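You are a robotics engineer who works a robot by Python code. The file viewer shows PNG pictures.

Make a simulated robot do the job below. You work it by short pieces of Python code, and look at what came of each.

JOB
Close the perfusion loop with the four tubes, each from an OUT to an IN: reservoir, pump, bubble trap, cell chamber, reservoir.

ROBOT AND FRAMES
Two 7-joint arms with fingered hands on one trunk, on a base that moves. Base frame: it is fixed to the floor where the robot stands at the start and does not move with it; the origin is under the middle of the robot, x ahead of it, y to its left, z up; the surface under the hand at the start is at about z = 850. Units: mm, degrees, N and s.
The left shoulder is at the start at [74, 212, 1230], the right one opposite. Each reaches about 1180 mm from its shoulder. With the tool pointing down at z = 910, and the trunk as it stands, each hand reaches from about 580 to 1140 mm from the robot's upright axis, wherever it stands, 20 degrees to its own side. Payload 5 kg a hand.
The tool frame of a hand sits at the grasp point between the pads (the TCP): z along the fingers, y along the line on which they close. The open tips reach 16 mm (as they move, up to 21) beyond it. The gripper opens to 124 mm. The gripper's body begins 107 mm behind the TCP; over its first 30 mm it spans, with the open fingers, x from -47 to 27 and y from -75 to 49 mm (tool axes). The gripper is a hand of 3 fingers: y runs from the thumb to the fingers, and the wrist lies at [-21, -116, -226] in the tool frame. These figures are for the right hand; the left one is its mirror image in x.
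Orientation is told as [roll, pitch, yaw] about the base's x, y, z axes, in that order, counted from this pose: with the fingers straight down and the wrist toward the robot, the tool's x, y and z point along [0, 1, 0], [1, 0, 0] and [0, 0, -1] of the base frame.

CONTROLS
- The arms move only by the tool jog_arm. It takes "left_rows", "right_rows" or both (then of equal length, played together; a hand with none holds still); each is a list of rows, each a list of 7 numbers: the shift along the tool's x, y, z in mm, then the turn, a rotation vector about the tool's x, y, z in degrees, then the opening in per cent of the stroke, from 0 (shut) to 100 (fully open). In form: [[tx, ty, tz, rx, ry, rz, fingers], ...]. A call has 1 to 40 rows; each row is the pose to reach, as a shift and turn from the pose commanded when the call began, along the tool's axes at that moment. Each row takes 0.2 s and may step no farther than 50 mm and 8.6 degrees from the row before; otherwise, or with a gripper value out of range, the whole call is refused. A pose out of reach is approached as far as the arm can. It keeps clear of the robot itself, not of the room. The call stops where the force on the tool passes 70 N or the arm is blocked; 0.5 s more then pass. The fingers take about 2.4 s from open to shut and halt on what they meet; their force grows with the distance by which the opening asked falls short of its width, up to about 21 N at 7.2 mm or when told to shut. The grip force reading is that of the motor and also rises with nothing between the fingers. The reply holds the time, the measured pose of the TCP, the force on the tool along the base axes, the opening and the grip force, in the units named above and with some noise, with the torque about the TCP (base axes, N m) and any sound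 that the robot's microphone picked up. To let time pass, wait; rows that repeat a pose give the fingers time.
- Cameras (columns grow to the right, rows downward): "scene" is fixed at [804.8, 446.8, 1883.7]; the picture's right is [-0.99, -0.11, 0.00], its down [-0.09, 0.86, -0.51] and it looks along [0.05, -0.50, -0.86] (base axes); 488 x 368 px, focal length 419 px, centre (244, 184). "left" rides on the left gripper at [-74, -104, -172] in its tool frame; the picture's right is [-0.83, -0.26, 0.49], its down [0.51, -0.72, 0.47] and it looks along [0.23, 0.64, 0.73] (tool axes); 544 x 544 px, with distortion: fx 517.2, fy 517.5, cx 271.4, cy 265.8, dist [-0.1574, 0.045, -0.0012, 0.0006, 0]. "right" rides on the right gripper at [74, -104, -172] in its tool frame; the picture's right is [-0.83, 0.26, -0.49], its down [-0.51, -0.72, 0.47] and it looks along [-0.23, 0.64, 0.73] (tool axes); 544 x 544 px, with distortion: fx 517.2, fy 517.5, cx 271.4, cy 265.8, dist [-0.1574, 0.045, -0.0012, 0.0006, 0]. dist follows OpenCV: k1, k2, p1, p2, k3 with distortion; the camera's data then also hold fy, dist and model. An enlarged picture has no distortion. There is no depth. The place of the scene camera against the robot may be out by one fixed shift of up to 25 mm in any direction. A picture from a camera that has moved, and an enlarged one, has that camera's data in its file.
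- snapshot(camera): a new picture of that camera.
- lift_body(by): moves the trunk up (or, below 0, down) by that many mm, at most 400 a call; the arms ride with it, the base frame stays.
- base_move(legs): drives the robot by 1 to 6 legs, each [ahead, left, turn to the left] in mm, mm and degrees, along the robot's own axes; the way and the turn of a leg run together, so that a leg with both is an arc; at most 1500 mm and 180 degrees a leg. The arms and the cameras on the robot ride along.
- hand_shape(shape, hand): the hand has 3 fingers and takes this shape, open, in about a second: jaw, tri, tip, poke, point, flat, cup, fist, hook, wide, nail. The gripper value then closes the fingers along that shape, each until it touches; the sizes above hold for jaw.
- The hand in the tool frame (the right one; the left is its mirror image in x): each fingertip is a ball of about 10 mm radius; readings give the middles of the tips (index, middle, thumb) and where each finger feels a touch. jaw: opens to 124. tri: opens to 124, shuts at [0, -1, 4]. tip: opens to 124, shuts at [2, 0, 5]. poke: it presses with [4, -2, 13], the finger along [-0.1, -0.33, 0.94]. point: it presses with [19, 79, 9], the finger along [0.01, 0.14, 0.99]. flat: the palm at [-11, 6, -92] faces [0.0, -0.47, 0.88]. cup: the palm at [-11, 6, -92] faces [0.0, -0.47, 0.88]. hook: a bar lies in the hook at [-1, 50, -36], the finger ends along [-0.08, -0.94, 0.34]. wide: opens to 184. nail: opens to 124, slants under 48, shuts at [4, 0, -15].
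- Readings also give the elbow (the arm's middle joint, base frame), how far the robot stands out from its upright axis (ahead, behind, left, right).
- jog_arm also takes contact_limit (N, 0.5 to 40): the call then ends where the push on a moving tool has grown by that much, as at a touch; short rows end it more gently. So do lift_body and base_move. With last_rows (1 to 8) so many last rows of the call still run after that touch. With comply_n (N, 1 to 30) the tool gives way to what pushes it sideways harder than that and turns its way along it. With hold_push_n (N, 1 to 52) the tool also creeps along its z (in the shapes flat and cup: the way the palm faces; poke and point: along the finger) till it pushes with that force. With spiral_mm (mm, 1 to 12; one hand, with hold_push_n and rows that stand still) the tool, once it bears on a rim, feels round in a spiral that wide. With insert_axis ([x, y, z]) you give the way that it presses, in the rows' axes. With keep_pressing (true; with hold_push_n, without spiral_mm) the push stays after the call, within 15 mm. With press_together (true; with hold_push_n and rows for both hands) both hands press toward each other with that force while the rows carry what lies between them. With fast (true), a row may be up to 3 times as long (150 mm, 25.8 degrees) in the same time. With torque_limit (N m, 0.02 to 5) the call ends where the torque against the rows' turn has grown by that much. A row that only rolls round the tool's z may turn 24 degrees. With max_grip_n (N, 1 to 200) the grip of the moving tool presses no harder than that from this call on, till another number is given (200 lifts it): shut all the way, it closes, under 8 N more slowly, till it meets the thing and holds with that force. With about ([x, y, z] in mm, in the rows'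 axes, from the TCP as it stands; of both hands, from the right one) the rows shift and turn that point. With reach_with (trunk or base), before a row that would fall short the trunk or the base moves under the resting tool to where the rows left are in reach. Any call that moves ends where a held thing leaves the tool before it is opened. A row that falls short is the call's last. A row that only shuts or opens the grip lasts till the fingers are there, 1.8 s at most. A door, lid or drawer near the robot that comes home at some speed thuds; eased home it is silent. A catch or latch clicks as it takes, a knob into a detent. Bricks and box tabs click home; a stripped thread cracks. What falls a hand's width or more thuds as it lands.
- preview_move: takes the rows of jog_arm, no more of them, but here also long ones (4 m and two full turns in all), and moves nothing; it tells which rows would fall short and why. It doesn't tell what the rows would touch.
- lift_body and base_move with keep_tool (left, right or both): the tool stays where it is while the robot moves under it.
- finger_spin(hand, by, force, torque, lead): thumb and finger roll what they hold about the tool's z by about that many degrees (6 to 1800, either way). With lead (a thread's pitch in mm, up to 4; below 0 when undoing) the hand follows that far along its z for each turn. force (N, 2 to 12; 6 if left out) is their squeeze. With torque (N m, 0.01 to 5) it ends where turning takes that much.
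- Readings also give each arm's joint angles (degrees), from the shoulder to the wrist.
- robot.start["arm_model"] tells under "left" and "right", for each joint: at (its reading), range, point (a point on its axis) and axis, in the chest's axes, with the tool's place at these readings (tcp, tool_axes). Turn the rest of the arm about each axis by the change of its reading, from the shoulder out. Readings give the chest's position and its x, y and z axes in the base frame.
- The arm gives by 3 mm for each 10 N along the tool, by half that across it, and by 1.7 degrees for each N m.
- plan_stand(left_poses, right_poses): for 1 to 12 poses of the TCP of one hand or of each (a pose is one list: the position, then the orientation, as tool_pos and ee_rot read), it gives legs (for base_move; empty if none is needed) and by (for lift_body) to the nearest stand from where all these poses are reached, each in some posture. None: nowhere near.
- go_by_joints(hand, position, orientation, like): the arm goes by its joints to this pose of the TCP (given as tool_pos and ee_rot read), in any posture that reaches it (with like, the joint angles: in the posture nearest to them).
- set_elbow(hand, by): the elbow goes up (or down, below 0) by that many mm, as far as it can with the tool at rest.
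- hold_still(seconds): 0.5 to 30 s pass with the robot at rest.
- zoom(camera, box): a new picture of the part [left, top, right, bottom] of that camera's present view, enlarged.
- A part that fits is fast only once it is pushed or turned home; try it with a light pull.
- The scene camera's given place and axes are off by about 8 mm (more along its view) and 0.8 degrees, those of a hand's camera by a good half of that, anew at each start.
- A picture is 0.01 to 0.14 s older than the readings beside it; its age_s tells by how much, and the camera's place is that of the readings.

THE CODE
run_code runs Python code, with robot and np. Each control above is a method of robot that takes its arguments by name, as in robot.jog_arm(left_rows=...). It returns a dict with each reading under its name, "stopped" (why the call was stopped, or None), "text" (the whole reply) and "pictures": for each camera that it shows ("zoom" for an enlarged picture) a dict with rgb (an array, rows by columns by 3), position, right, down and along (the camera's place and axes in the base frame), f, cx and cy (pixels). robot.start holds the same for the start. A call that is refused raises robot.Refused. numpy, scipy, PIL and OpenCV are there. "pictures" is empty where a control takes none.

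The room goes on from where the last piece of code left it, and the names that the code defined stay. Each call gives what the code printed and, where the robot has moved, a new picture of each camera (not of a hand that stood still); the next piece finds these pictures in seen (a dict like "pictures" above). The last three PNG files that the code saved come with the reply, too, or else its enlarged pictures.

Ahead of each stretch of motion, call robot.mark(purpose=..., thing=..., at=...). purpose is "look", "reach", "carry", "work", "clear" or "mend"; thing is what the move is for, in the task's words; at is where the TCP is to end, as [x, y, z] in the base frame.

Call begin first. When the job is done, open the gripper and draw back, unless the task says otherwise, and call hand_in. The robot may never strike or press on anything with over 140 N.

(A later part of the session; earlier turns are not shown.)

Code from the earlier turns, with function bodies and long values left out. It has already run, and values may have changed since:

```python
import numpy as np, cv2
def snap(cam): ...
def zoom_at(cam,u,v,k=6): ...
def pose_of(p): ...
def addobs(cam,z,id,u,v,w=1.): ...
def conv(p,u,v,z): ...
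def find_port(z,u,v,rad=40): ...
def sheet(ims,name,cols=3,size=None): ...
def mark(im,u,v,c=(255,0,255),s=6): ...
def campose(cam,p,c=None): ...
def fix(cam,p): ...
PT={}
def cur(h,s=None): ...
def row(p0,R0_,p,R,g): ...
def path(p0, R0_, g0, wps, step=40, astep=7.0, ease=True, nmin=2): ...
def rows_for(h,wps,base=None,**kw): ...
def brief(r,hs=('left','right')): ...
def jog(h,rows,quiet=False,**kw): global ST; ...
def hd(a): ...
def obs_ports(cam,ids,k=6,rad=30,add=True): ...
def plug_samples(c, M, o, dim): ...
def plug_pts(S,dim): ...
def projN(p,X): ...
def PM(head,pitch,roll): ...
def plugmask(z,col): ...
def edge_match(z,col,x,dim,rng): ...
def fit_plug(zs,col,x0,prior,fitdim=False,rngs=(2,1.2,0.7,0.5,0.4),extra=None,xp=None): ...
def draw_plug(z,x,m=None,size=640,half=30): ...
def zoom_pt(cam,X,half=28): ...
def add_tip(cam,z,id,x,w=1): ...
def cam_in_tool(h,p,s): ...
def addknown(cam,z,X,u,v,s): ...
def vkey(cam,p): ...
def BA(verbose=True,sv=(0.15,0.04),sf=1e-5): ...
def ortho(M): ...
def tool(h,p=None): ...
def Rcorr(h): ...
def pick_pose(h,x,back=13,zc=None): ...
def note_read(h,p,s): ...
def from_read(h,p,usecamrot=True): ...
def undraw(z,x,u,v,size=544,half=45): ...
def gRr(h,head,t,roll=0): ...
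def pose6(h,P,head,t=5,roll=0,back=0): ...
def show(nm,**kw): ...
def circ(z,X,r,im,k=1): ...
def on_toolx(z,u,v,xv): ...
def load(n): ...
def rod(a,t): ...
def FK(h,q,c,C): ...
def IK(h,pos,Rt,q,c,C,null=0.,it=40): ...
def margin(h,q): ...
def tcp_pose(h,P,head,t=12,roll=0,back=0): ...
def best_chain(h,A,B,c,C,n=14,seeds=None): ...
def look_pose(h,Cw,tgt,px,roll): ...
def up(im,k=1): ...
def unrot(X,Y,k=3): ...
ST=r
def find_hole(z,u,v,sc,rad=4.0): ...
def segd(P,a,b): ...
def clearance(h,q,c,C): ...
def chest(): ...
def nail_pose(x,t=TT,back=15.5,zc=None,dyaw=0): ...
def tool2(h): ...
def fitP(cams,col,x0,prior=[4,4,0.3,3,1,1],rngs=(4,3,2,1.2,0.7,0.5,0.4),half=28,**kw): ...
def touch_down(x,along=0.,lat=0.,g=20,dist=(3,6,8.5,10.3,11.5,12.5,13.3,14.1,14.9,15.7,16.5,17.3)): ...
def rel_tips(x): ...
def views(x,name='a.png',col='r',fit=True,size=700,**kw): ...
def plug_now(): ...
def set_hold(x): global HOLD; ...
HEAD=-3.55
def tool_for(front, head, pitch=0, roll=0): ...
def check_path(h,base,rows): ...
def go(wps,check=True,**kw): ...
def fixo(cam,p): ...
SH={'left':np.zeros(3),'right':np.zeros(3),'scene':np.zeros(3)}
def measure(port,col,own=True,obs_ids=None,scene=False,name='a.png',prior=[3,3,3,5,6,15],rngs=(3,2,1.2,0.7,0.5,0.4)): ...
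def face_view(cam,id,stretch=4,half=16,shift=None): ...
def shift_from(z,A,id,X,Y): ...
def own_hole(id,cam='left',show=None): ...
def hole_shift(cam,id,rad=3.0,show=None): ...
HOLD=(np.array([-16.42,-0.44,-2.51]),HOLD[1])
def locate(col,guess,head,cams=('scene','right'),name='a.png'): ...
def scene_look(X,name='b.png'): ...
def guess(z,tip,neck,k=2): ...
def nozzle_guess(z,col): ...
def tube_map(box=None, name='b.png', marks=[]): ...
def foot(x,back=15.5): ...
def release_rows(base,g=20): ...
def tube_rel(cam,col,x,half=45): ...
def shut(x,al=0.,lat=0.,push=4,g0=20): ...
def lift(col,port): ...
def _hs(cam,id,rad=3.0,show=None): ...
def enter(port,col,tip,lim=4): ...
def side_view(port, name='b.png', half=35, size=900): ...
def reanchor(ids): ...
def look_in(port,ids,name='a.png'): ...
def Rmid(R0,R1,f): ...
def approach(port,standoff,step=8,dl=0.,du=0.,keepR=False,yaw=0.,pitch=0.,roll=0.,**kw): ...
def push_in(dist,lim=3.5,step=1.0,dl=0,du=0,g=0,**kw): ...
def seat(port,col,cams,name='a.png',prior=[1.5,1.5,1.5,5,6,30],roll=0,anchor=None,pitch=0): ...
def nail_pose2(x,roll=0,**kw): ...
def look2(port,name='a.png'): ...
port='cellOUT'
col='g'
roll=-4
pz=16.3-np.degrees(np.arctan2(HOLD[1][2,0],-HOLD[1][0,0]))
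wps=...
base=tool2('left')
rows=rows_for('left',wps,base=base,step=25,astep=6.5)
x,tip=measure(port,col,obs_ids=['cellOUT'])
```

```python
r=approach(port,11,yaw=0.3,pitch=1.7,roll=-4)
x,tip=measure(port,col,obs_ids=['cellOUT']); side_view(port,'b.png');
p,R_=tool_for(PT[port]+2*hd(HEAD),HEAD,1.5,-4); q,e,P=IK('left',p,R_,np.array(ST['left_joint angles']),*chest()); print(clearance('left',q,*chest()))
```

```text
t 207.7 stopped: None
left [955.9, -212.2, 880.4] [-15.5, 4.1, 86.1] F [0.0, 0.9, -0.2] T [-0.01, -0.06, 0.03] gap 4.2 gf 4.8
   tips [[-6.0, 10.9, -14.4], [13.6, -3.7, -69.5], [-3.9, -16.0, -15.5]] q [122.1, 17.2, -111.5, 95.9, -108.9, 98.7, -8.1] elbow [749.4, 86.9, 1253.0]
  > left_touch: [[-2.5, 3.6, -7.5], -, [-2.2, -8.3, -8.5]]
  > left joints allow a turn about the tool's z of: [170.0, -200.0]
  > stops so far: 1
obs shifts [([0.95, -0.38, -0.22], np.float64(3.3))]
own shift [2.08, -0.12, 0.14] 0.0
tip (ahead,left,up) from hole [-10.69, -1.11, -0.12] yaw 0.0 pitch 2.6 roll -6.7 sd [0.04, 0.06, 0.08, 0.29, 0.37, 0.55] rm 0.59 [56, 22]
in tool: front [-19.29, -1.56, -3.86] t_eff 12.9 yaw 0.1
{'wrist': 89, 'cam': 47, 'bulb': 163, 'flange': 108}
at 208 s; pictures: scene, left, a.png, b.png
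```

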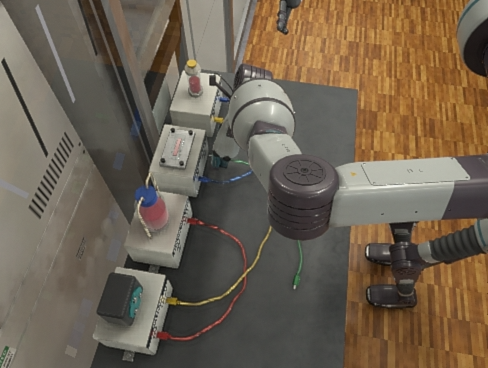

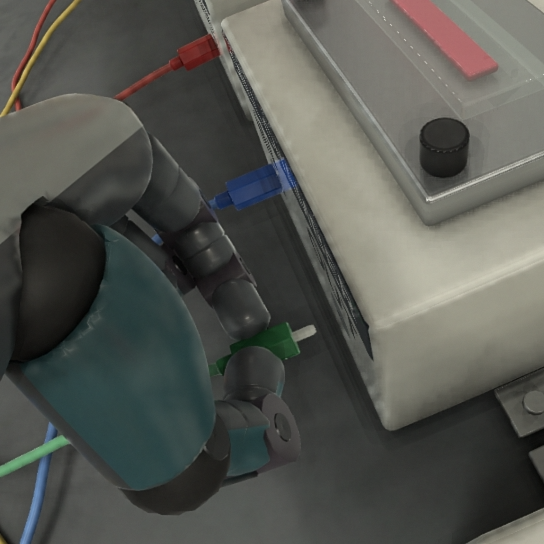

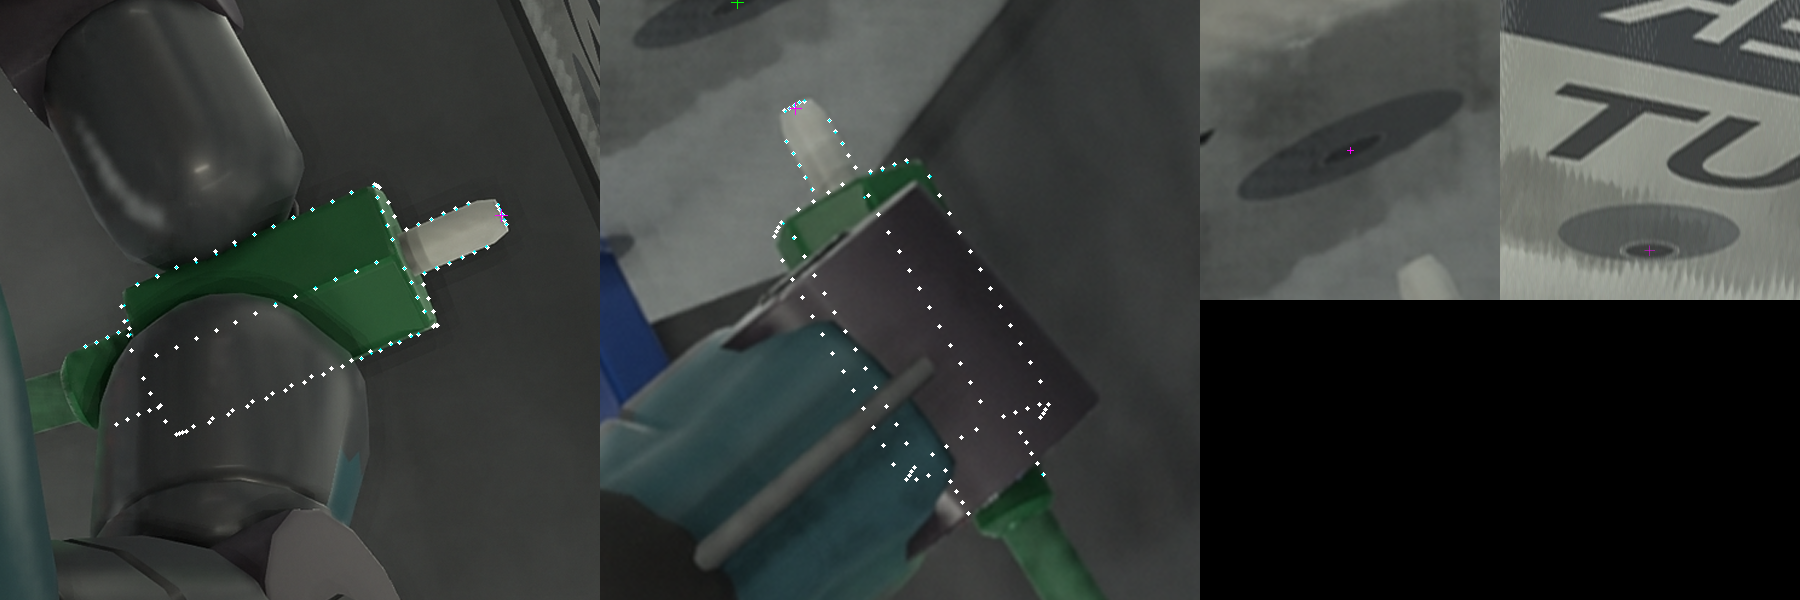

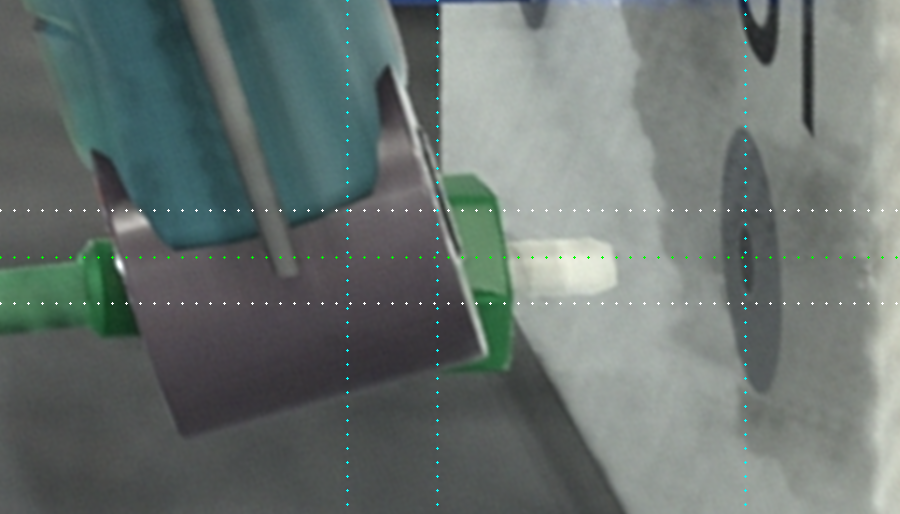

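```python
r=enter(port,col,tip)
look2(port)
```

```text
t 210.3 stopped: stopped in row 10 (left hand): the force on the tool changed by as much as was asked; the commanded pose now lies on the row's line, as far along as the tool got
left [969.3, -212.8, 881.0] [-15.6, 4.1, 86.1] F [-1.5, -1.6, -1.5] T [0.02, 0.01, -0.09] gap 3.7 gf 9.3
   tips [[-6.0, 10.9, -14.4], [11.9, -3.0, -71.3], [-3.1, -16.0, -15.6]] q [122.0, 16.8, -111.5, 93.6, -109.2, 98.1, -9.9] elbow [745.5, 87.4, 1249.2]
  > left_touch: [[-4.9, 4.5, -7.9], -, [-7.0, -8.9, -7.8]]
  > left joints allow a turn about the tool's z of: [170.0, -200.0]
  > stops so far: 1
  > stopped in row 10 (left hand): the force on the tool changed by as much as was asked; the commanded pose now lies on the row's line, as far along as the tool got
moved [13.4  0.2  0.6] by cam [16.4  1.4  2.2] standoff was 10.7
at 210 s; pictures: scene, left, a.png
```

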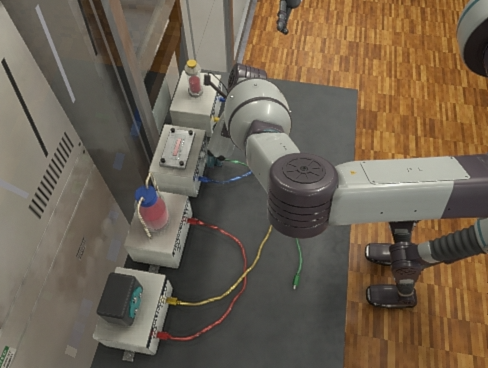

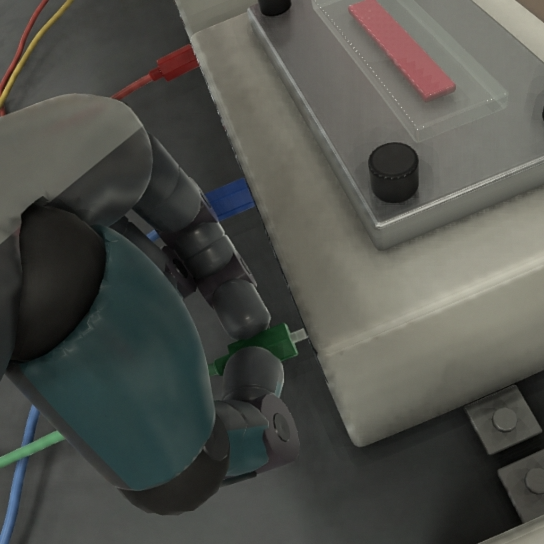

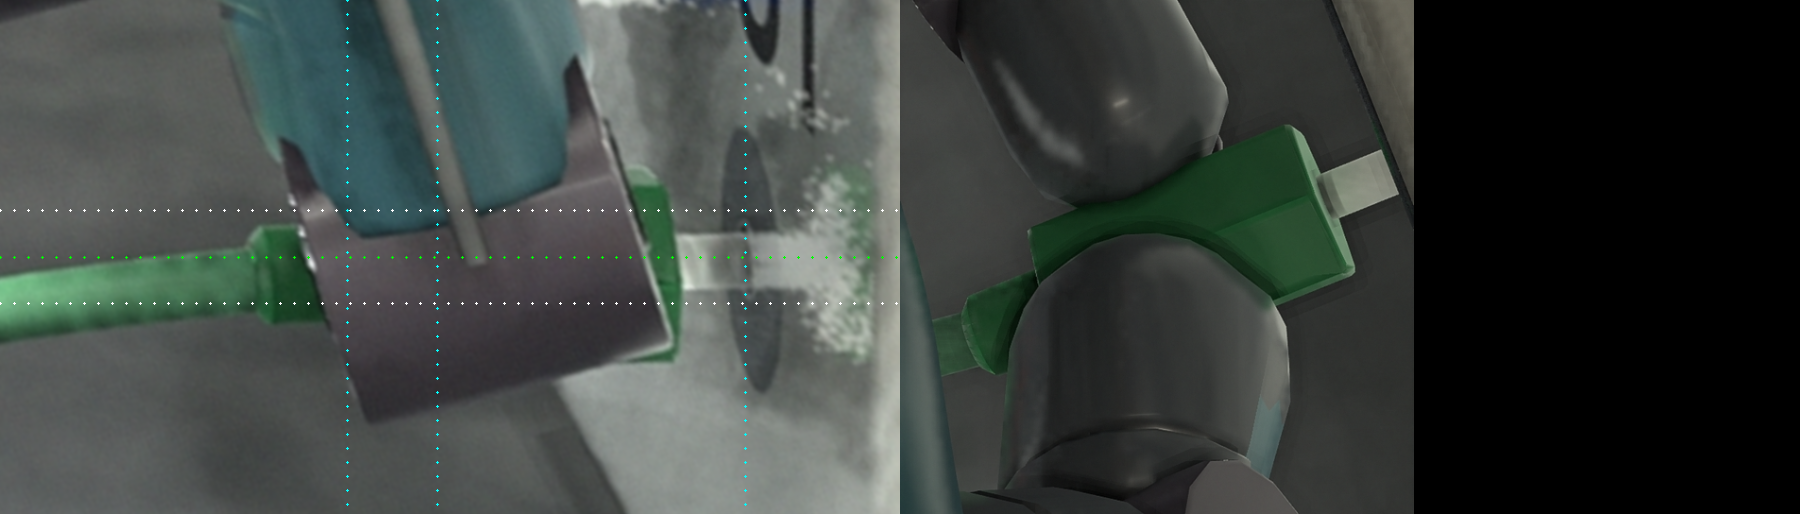

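```python
r=push_in(13,lim=15,step=1.3,du=1.0,dl=-0.3,max_grip_n=21)
look2(port)
```

```text
t 212.6 stopped: None
left [980.4, -214.8, 881.2] [-15.5, 4.1, 86.0] F [-7.9, -0.7, 0.3] T [0.01, -0.09, 0.0] gap 3.1 gf 20.7
   tips [[-6.0, 10.9, -14.4], [11.9, -3.0, -71.3], [-0.7, -14.6, -16.9]] q [121.9, 16.2, -111.4, 91.7, -109.2, 97.7, -11.2] elbow [748.9, 81.1, 1253.0]
  > left_touch: [[-3.2, 4.1, -8.4], -, [-0.9, -8.2, -9.3]]
  > left joints allow a turn about the tool's z of: [170.0, -210.0]
  > heard: snap
  > stops so far: 1
moved [11.2 -1.3  0.2] by cam [10.3 -1.3 -0.6]
at 213 s; pictures: scene, left, a.png
```

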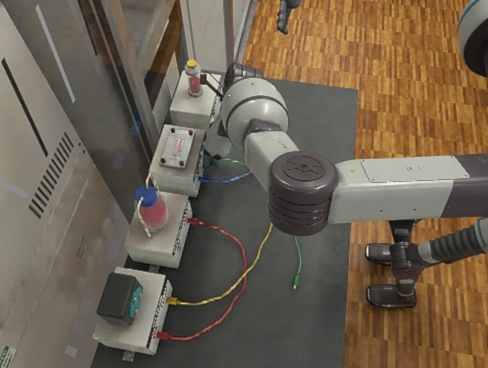

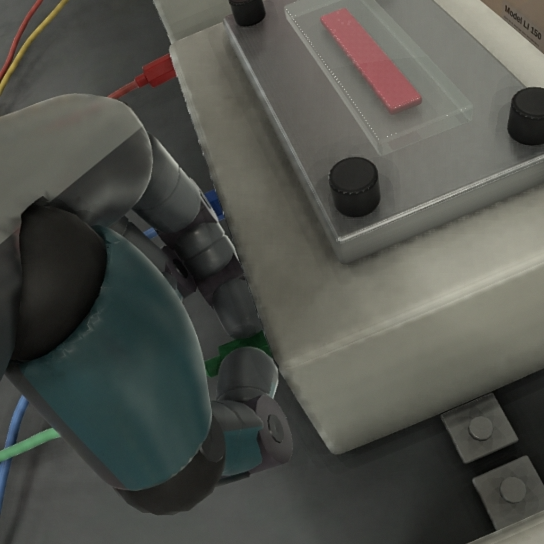

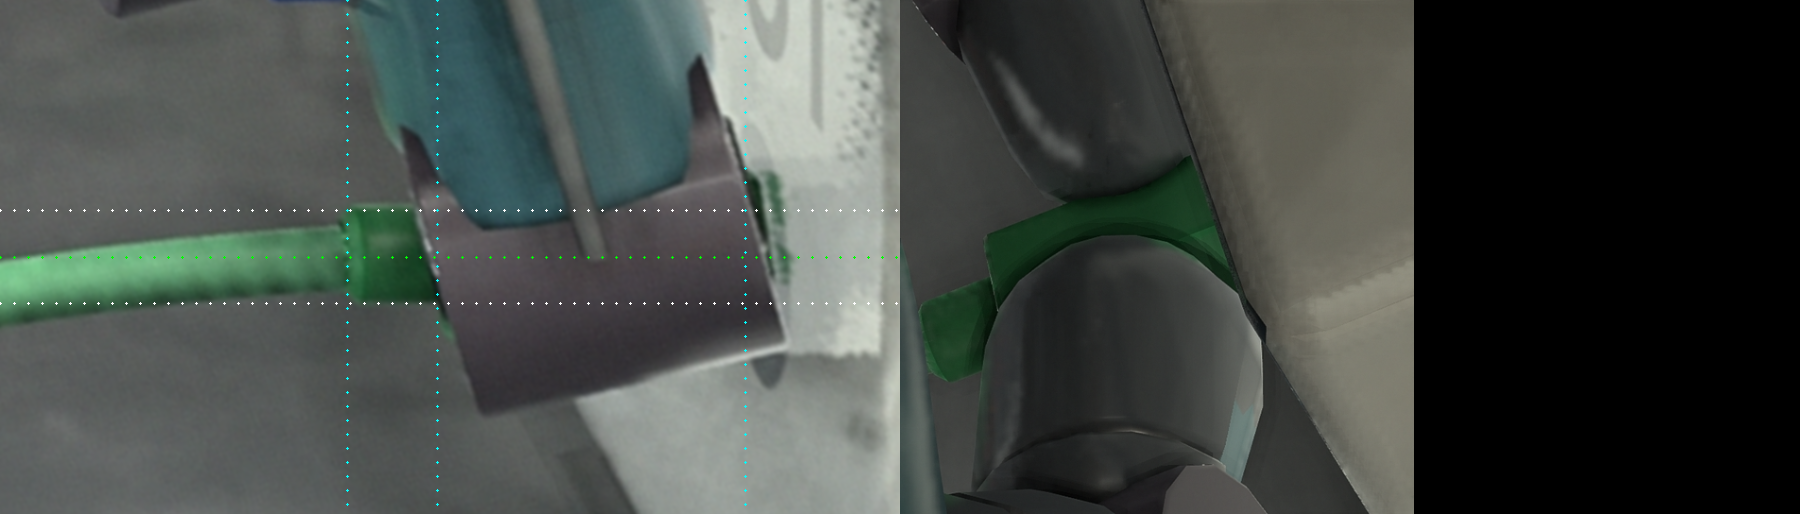

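```python
r=push_in(-6.5,lim=None,step=1.6)
look2(port)
```

```text
t 213.7 stopped: None
left [978.0, -213.0, 880.8] [-15.4, 4.0, 86.1] F [0.7, -2.9, -2.6] T [0.09, 0.1, 0.0] gap 3.0 gf 20.9
   tips [[-7.7, 10.9, -13.5], [11.9, -3.0, -71.3], [-4.8, -14.9, -15.9]] q [121.9, 16.4, -111.4, 92.3, -109.2, 97.9, -10.8] elbow [744.5, 83.8, 1249.1]
  > left_touch: [[-11.2, 3.7, -6.7], -, [-7.0, -8.0, -8.1]]
  > left joints allow a turn about the tool's z of: [170.0, -200.0]
  > stops so far: 1
moved [-2.5  1.6 -0.4] by cam [-2.8 -0.  -0.1]
at 214 s; pictures: scene, a.png
```

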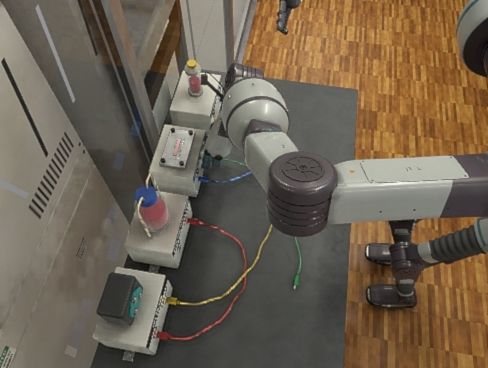

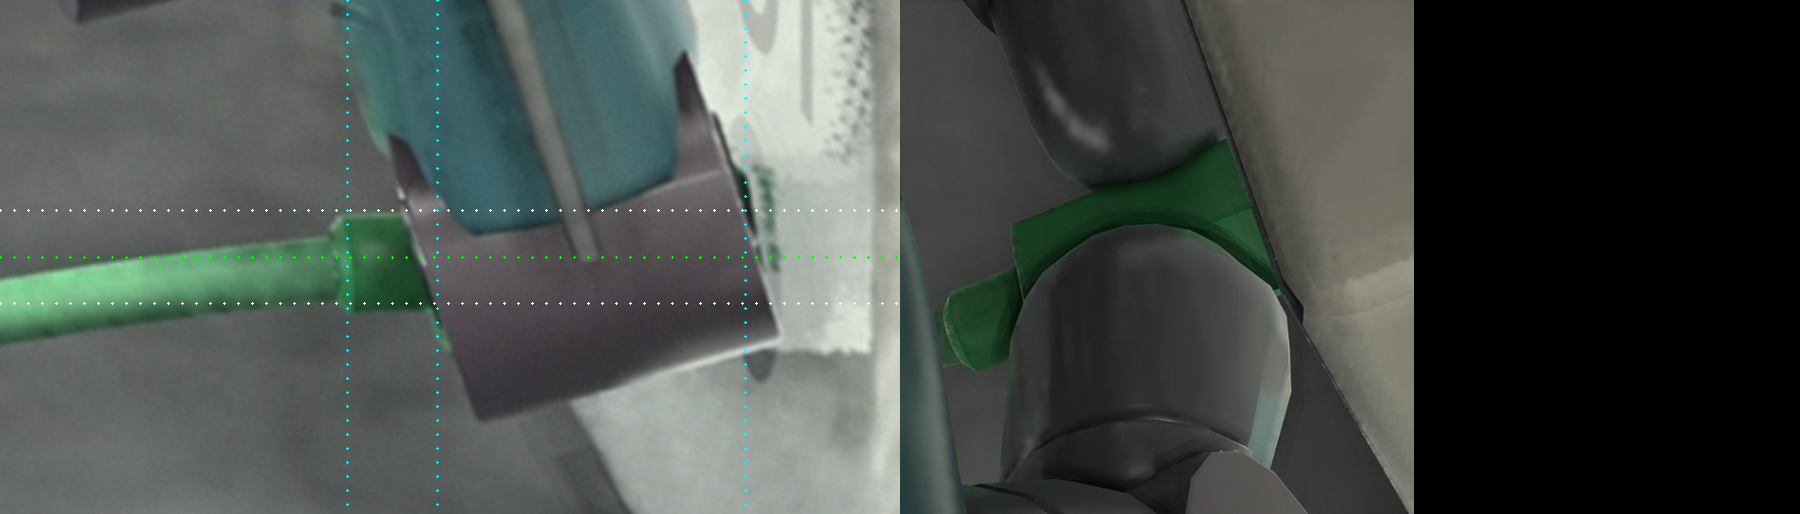

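```python
r=push_in(-2.0,lim=None,step=1.0,dl=-0.3)
look2(port)
```

```text
t 214.6 stopped: None
left [967.3, -210.7, 876.7] [-15.3, 4.3, 87.0] F [-10.7, 2.2, -12.4] T [-0.17, 0.09, 0.61] gap 2.0 gf 21.3
   tips [[-15.7, 10.0, -12.2], [11.9, -3.0, -71.3], [-6.3, -16.1, -15.3]] q [121.6, 16.7, -111.4, 93.1, -108.8, 98.2, -9.4] elbow [746.5, 86.0, 1247.4]
  > left_touch: [[-17.8, 2.4, -5.3], -, [-13.5, -8.8, -8.2]]
  > left joints allow a turn about the tool's z of: [170.0, -200.0]
  > stops so far: 1
moved [-10.8   1.6  -4.1] by cam [-10.1   2.9  -3.4]
at 215 s; pictures: scene, left, a.png
```

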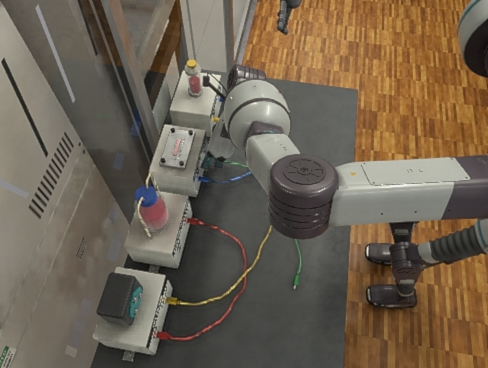

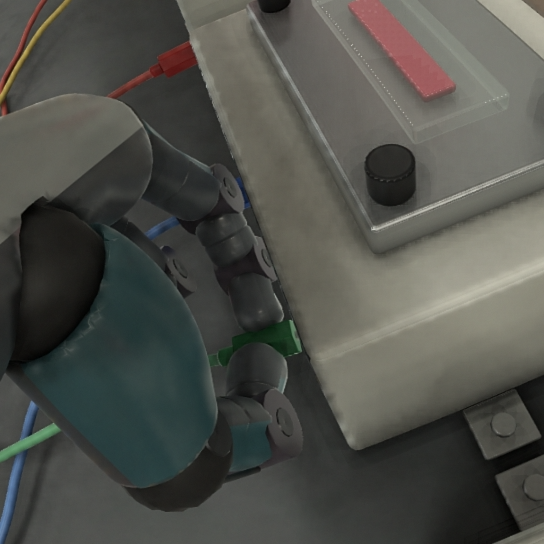

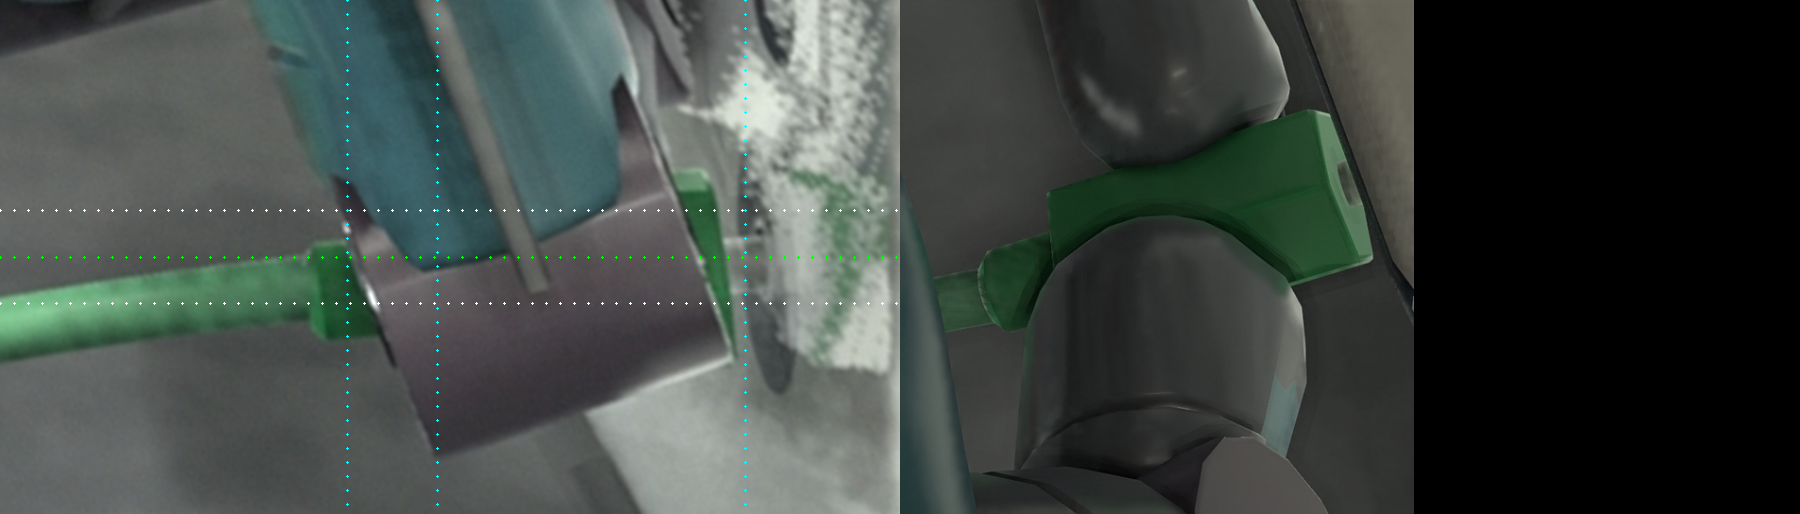

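```python
robot.mark(purpose='mend',thing='green tube plug in cell chamber OUT',at=(PT[port]-17*hd(HEAD)+[0,0,-8]).tolist())
r=jog('left',[[0,0,0,0,0,0,0]]*4,max_grip_n=6)
look2(port)
```

```text
t 216.0 stopped: None
left [973.9, -213.8, 879.4] [-15.2, 4.3, 86.2] F [0.2, 0.3, 0.0] T [0.0, 0.0, 0.01] gap 4.7 gf 3.3
   tips [[-5.8, 10.6, -14.5], [13.0, -4.7, -66.0], [-2.0, -15.9, -17.0]] q [121.9, 16.6, -111.2, 92.7, -109.0, 98.1, -10.4] elbow [748.1, 86.0, 1254.1]
  > left_mean force: [-0.7, 1.31, -0.73]
  > left_touch: [[-5.7, 3.4, -9.6], -, [-1.4, -8.5, -10.6]]
  > right_mean force: [0.24, 0.02, -0.05]
  > left joints allow a turn about the tool's z of: [170.0, -200.0]
  > stops so far: 1
at 216 s; pictures: scene, a.png
```

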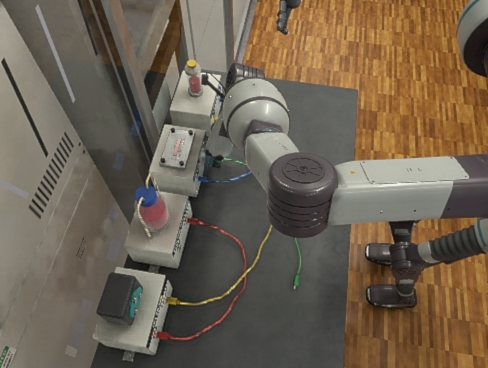

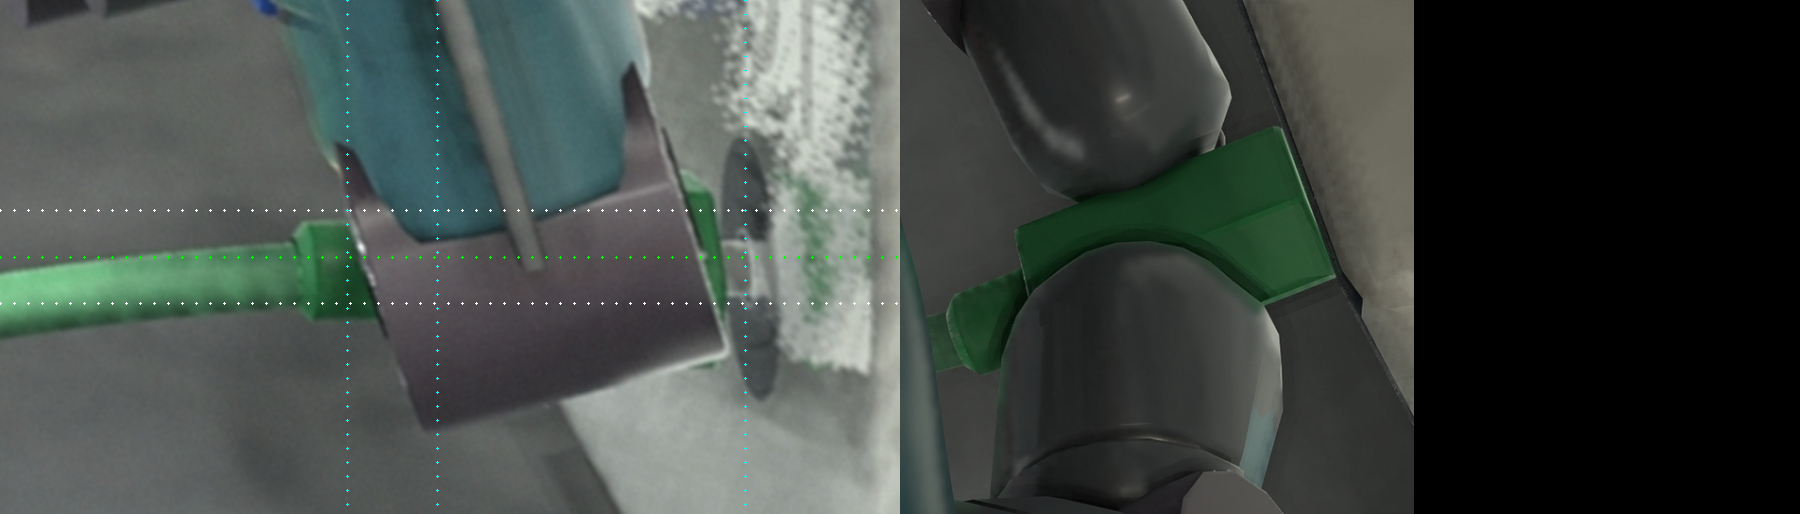

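```python
r=push_in(-9.5,lim=None,step=2.0,max_grip_n=10)
x,tip=measure(port,col,own=False,obs_ids=['cellOUT']); side_view(port,'b.png');
```

```text
t 217.5 stopped: None
left [965.6, -213.8, 880.7] [-15.2, 4.3, 86.3] F [7.3, 0.5, -0.4] T [-0.03, 0.07, 0.02] gap 3.2 gf 10.1
   tips [[-5.8, 10.6, -14.5], [11.9, -2.9, -71.1], [-2.9, -17.1, -15.8]] q [121.9, 16.9, -111.1, 94.1, -108.9, 98.5, -9.5] elbow [747.5, 85.8, 1254.1]
  > left_touch: [[-6.2, 3.3, -7.5], -, [-2.8, -8.2, -9.1]]
  > left joints allow a turn about the tool's z of: [170.0, -200.0]
  > stops so far: 1
moved [-8.3 -0.5  1.3] by cam [-7.  -1.2  0.9]
obs shifts [([0.43, -1.31, -3.11], np.float64(0.1))]
tip (ahead,left,up) from hole [1.6, 3.6, -8.07] yaw 16.2 pitch -26.3 roll -4.2 sd [0.09, 0.13, 0.21, 0.68, 0.68, 0.56] rm 1.2 [44, 9]
in tool: front [-18.53, 1.9, 1.53] t_eff 41.4 yaw 16.4
at 218 s; pictures: scene, left, a.png, b.png
```

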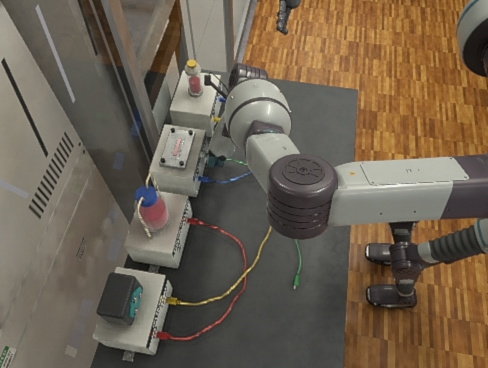

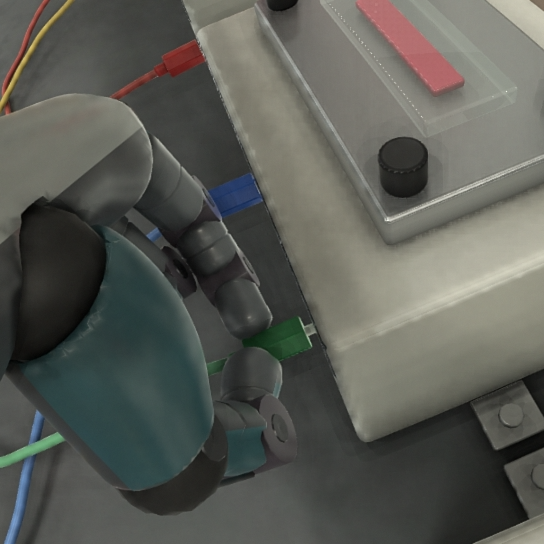

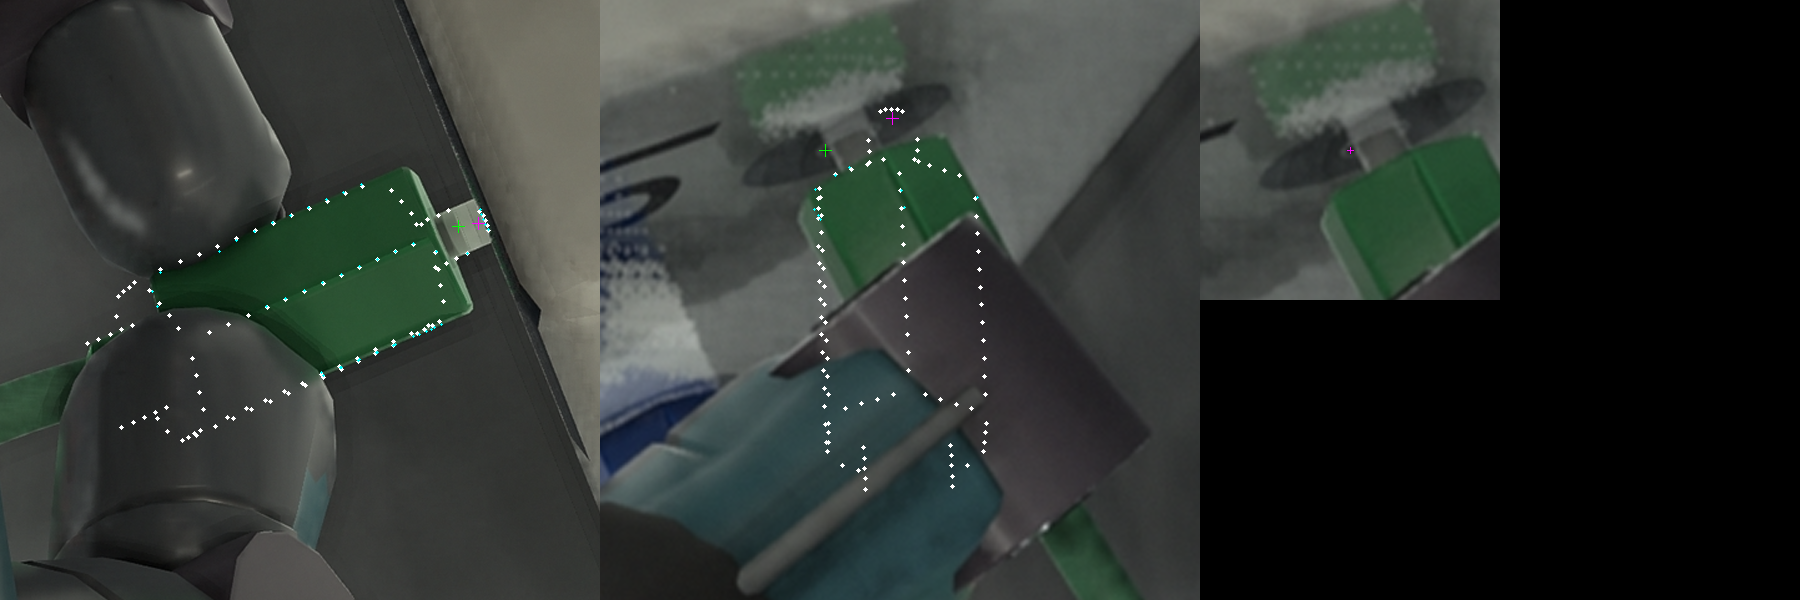

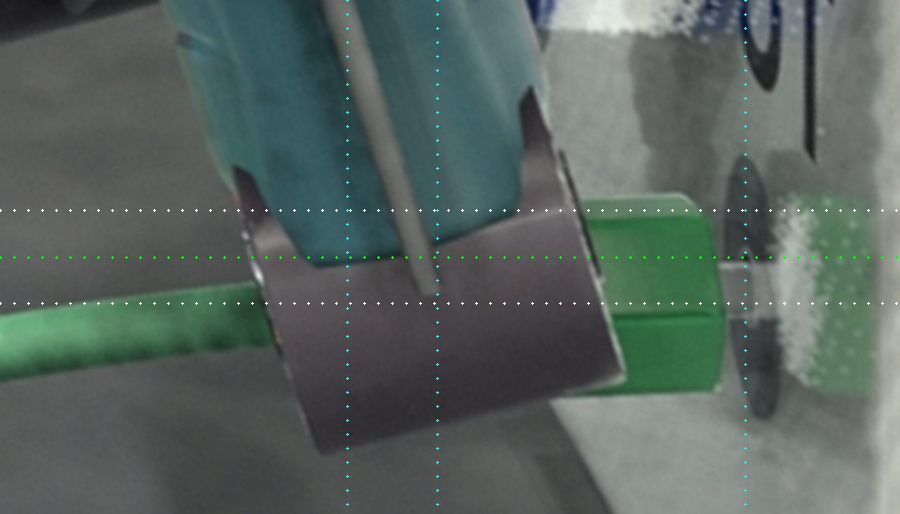

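```python
SH['right']=np.array([0.9,-0.35,-0.2])
robot.mark(purpose='mend',thing='green tube plug into cell chamber OUT',at=(PT[port]-22*hd(HEAD)+[0,0,-8]).tolist())
r=push_in(4.5,lim=None,step=1.5)
r=push_in(10,lim=14,step=1.25,du=0.5,max_grip_n=21)
look2(port)
```

```text
t 218.6 stopped: None
left [968.2, -212.8, 881.3] [-15.3, 4.4, 86.3] F [-3.3, 1.2, 0.9] T [-0.01, -0.07, 0.02] gap 3.9 gf 7.6
   tips [[-5.8, 10.6, -14.5], [12.1, -3.3, -70.8], [0.0, -15.5, -16.2]] q [121.8, 16.8, -111.1, 93.6, -109.0, 98.3, -9.7] elbow [745.5, 86.5, 1249.0]
  > left_touch: [[-2.3, 3.7, -8.6], -, [-0.2, -7.9, -9.3]]
  > left joints allow a turn about the tool's z of: [170.0, -200.0]
  > stops so far: 1
moved [2.5 1.2 0.6] by cam [ 0.6 -0.2 -1.6]
t 221.2 stopped: stopped in row 8 (left hand): the force on the tool changed by as much as was asked; the commanded pose now lies on the row's line, as far along as the tool got
left [970.2, -209.7, 876.4] [-15.1, 4.6, 88.4] F [-17.4, 8.4, -7.8] T [-0.28, -0.15, 1.01] gap 1.4 gf 20.6
   tips [[-14.6, 10.2, -13.2], [12.5, -2.3, -70.6], [-1.2, -13.6, -16.3]] q [121.3, 16.7, -110.9, 92.5, -108.2, 98.7, -8.8] elbow [742.3, 85.4, 1245.8]
  > left_touch: [[-17.2, 2.7, -6.3], -, [-7.4, -8.0, -7.5]]
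  > left joints allow a turn about the tool's z of: [170.0, -200.0]
  > stops so far: 1
  > stopped in row 8 (left hand): the force on the tool changed by as much as was asked; the commanded pose now lies on the row's line, as far along as the tool got
moved [ 1.8  3.2 -4.9] by cam [ 2.2  3.6 -2.3]
at 221 s; pictures: scene, left, a.png
```

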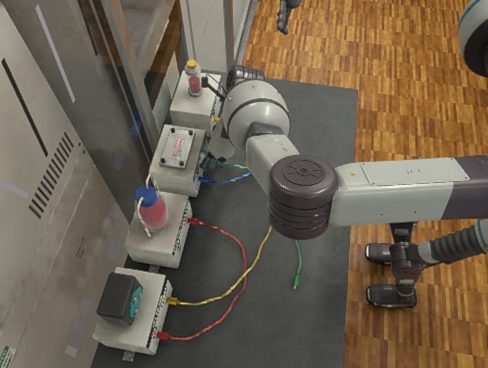

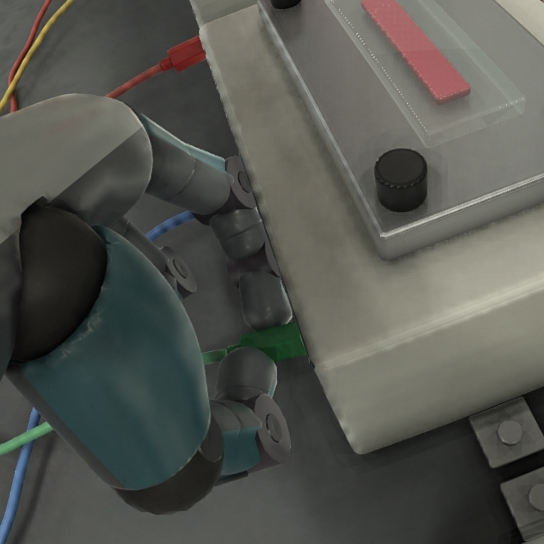

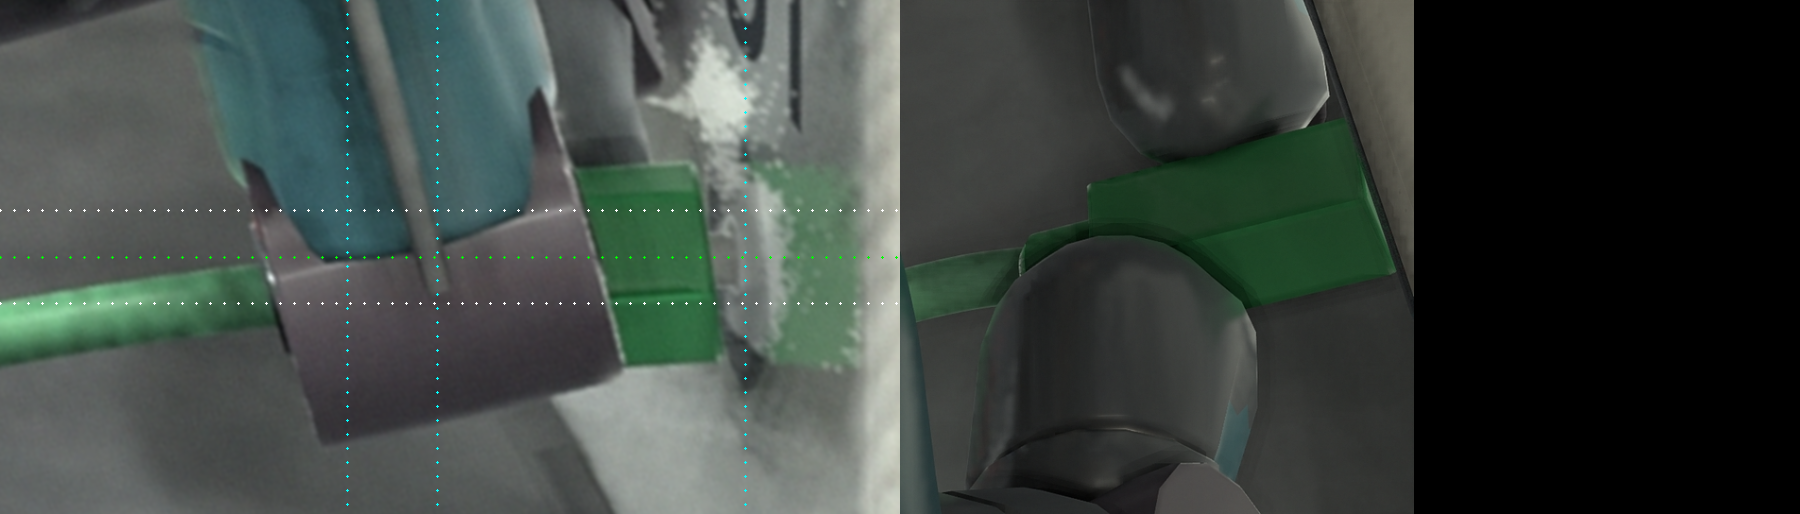

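```python
r=jog('left',[[0,0,0,0,0,0,0]]*4,max_grip_n=6)
look2(port)
```

```text
t 222.4 stopped: None
left [974.6, -213.4, 880.3] [-15.6, 4.0, 86.4] F [-1.0, 1.0, 0.4] T [-0.01, -0.05, 0.03] gap 3.2 gf 3.4
   tips [[-5.8, 11.5, -13.1], [12.5, -2.3, -70.6], [-0.4, -15.9, -16.7]] q [121.8, 16.5, -111.2, 92.7, -109.2, 98.3, -10.2] elbow [746.8, 84.2, 1251.4]
  > left_mean force: [-5.85, 2.9, -1.99]
  > left_touch: [[-2.6, 4.3, -8.0], -, [0.2, -8.0, -9.6]]
  > right_mean force: [0.17, 0.16, 0.15]
  > left joints allow a turn about the tool's z of: [170.0, -200.0]
  > stops so far: 1
at 222 s; pictures: scene, left, a.png
```

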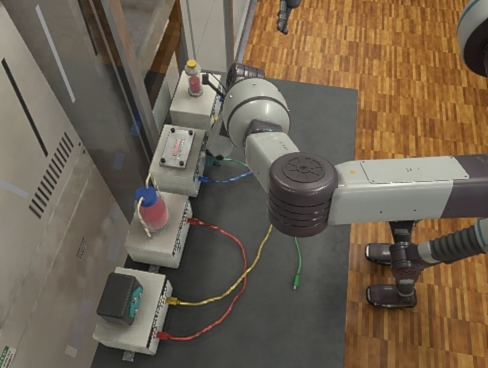

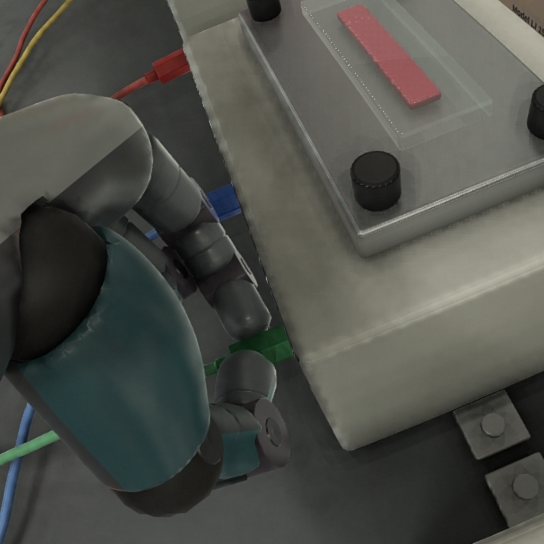

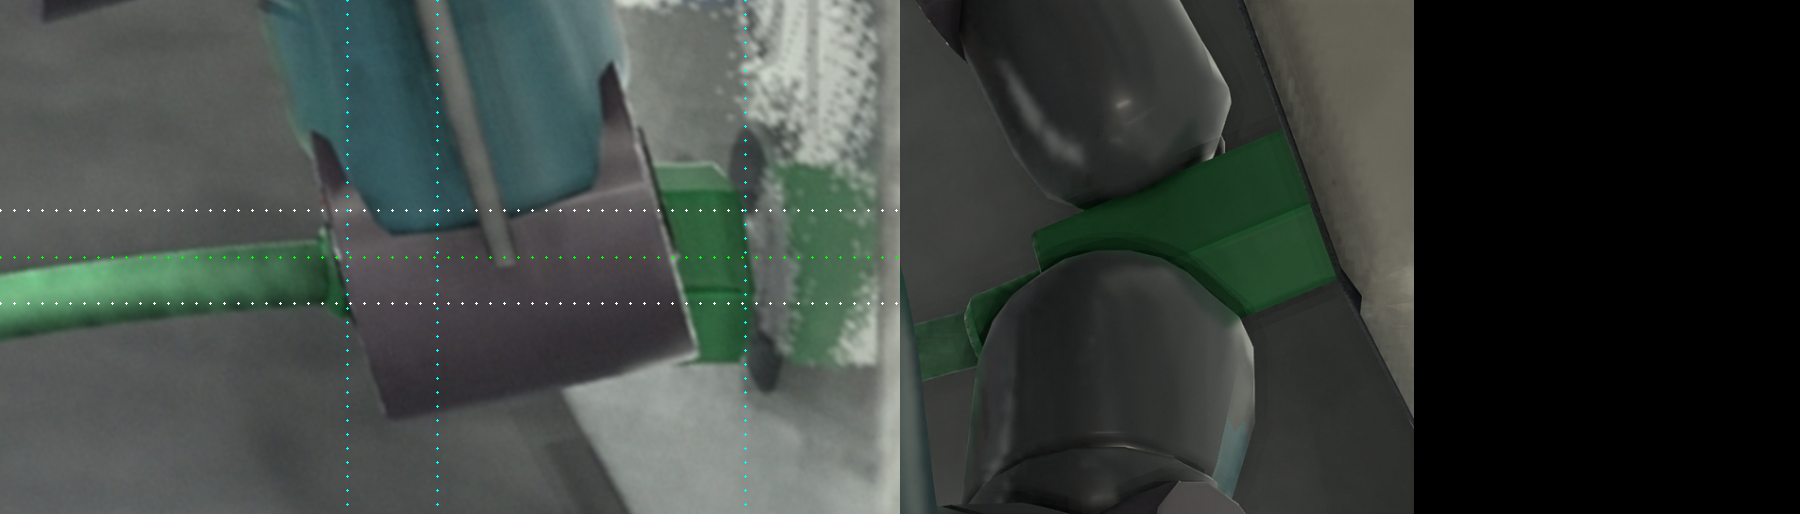

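```python
r=push_in(7,lim=10,step=1.2,dl=0.3,du=0.4,max_grip_n=13)
look2(port)
```

```text
t 223.8 stopped: None
left [978.8, -213.1, 880.5] [-15.5, 4.0, 86.4] F [-9.5, 1.9, 0.0] T [-0.02, -0.06, 0.0] gap 3.2 gf 13.5
   tips [[-5.8, 11.5, -13.1], [12.5, -2.3, -70.6], [2.4, -15.0, -17.5]] q [121.8, 16.3, -111.1, 91.8, -109.2, 98.1, -10.9] elbow [747.5, 79.5, 1250.5]
  > left_touch: [[-1.5, 3.5, -7.1], -, [0.7, -8.6, -10.2]]
  > left joints allow a turn about the tool's z of: [170.0, -210.0]
  > stops so far: 1
moved [4.2 0.6 0.2] by cam [ 4.9 -0.4 -0.1]
at 224 s; pictures: scene, left, a.png
```

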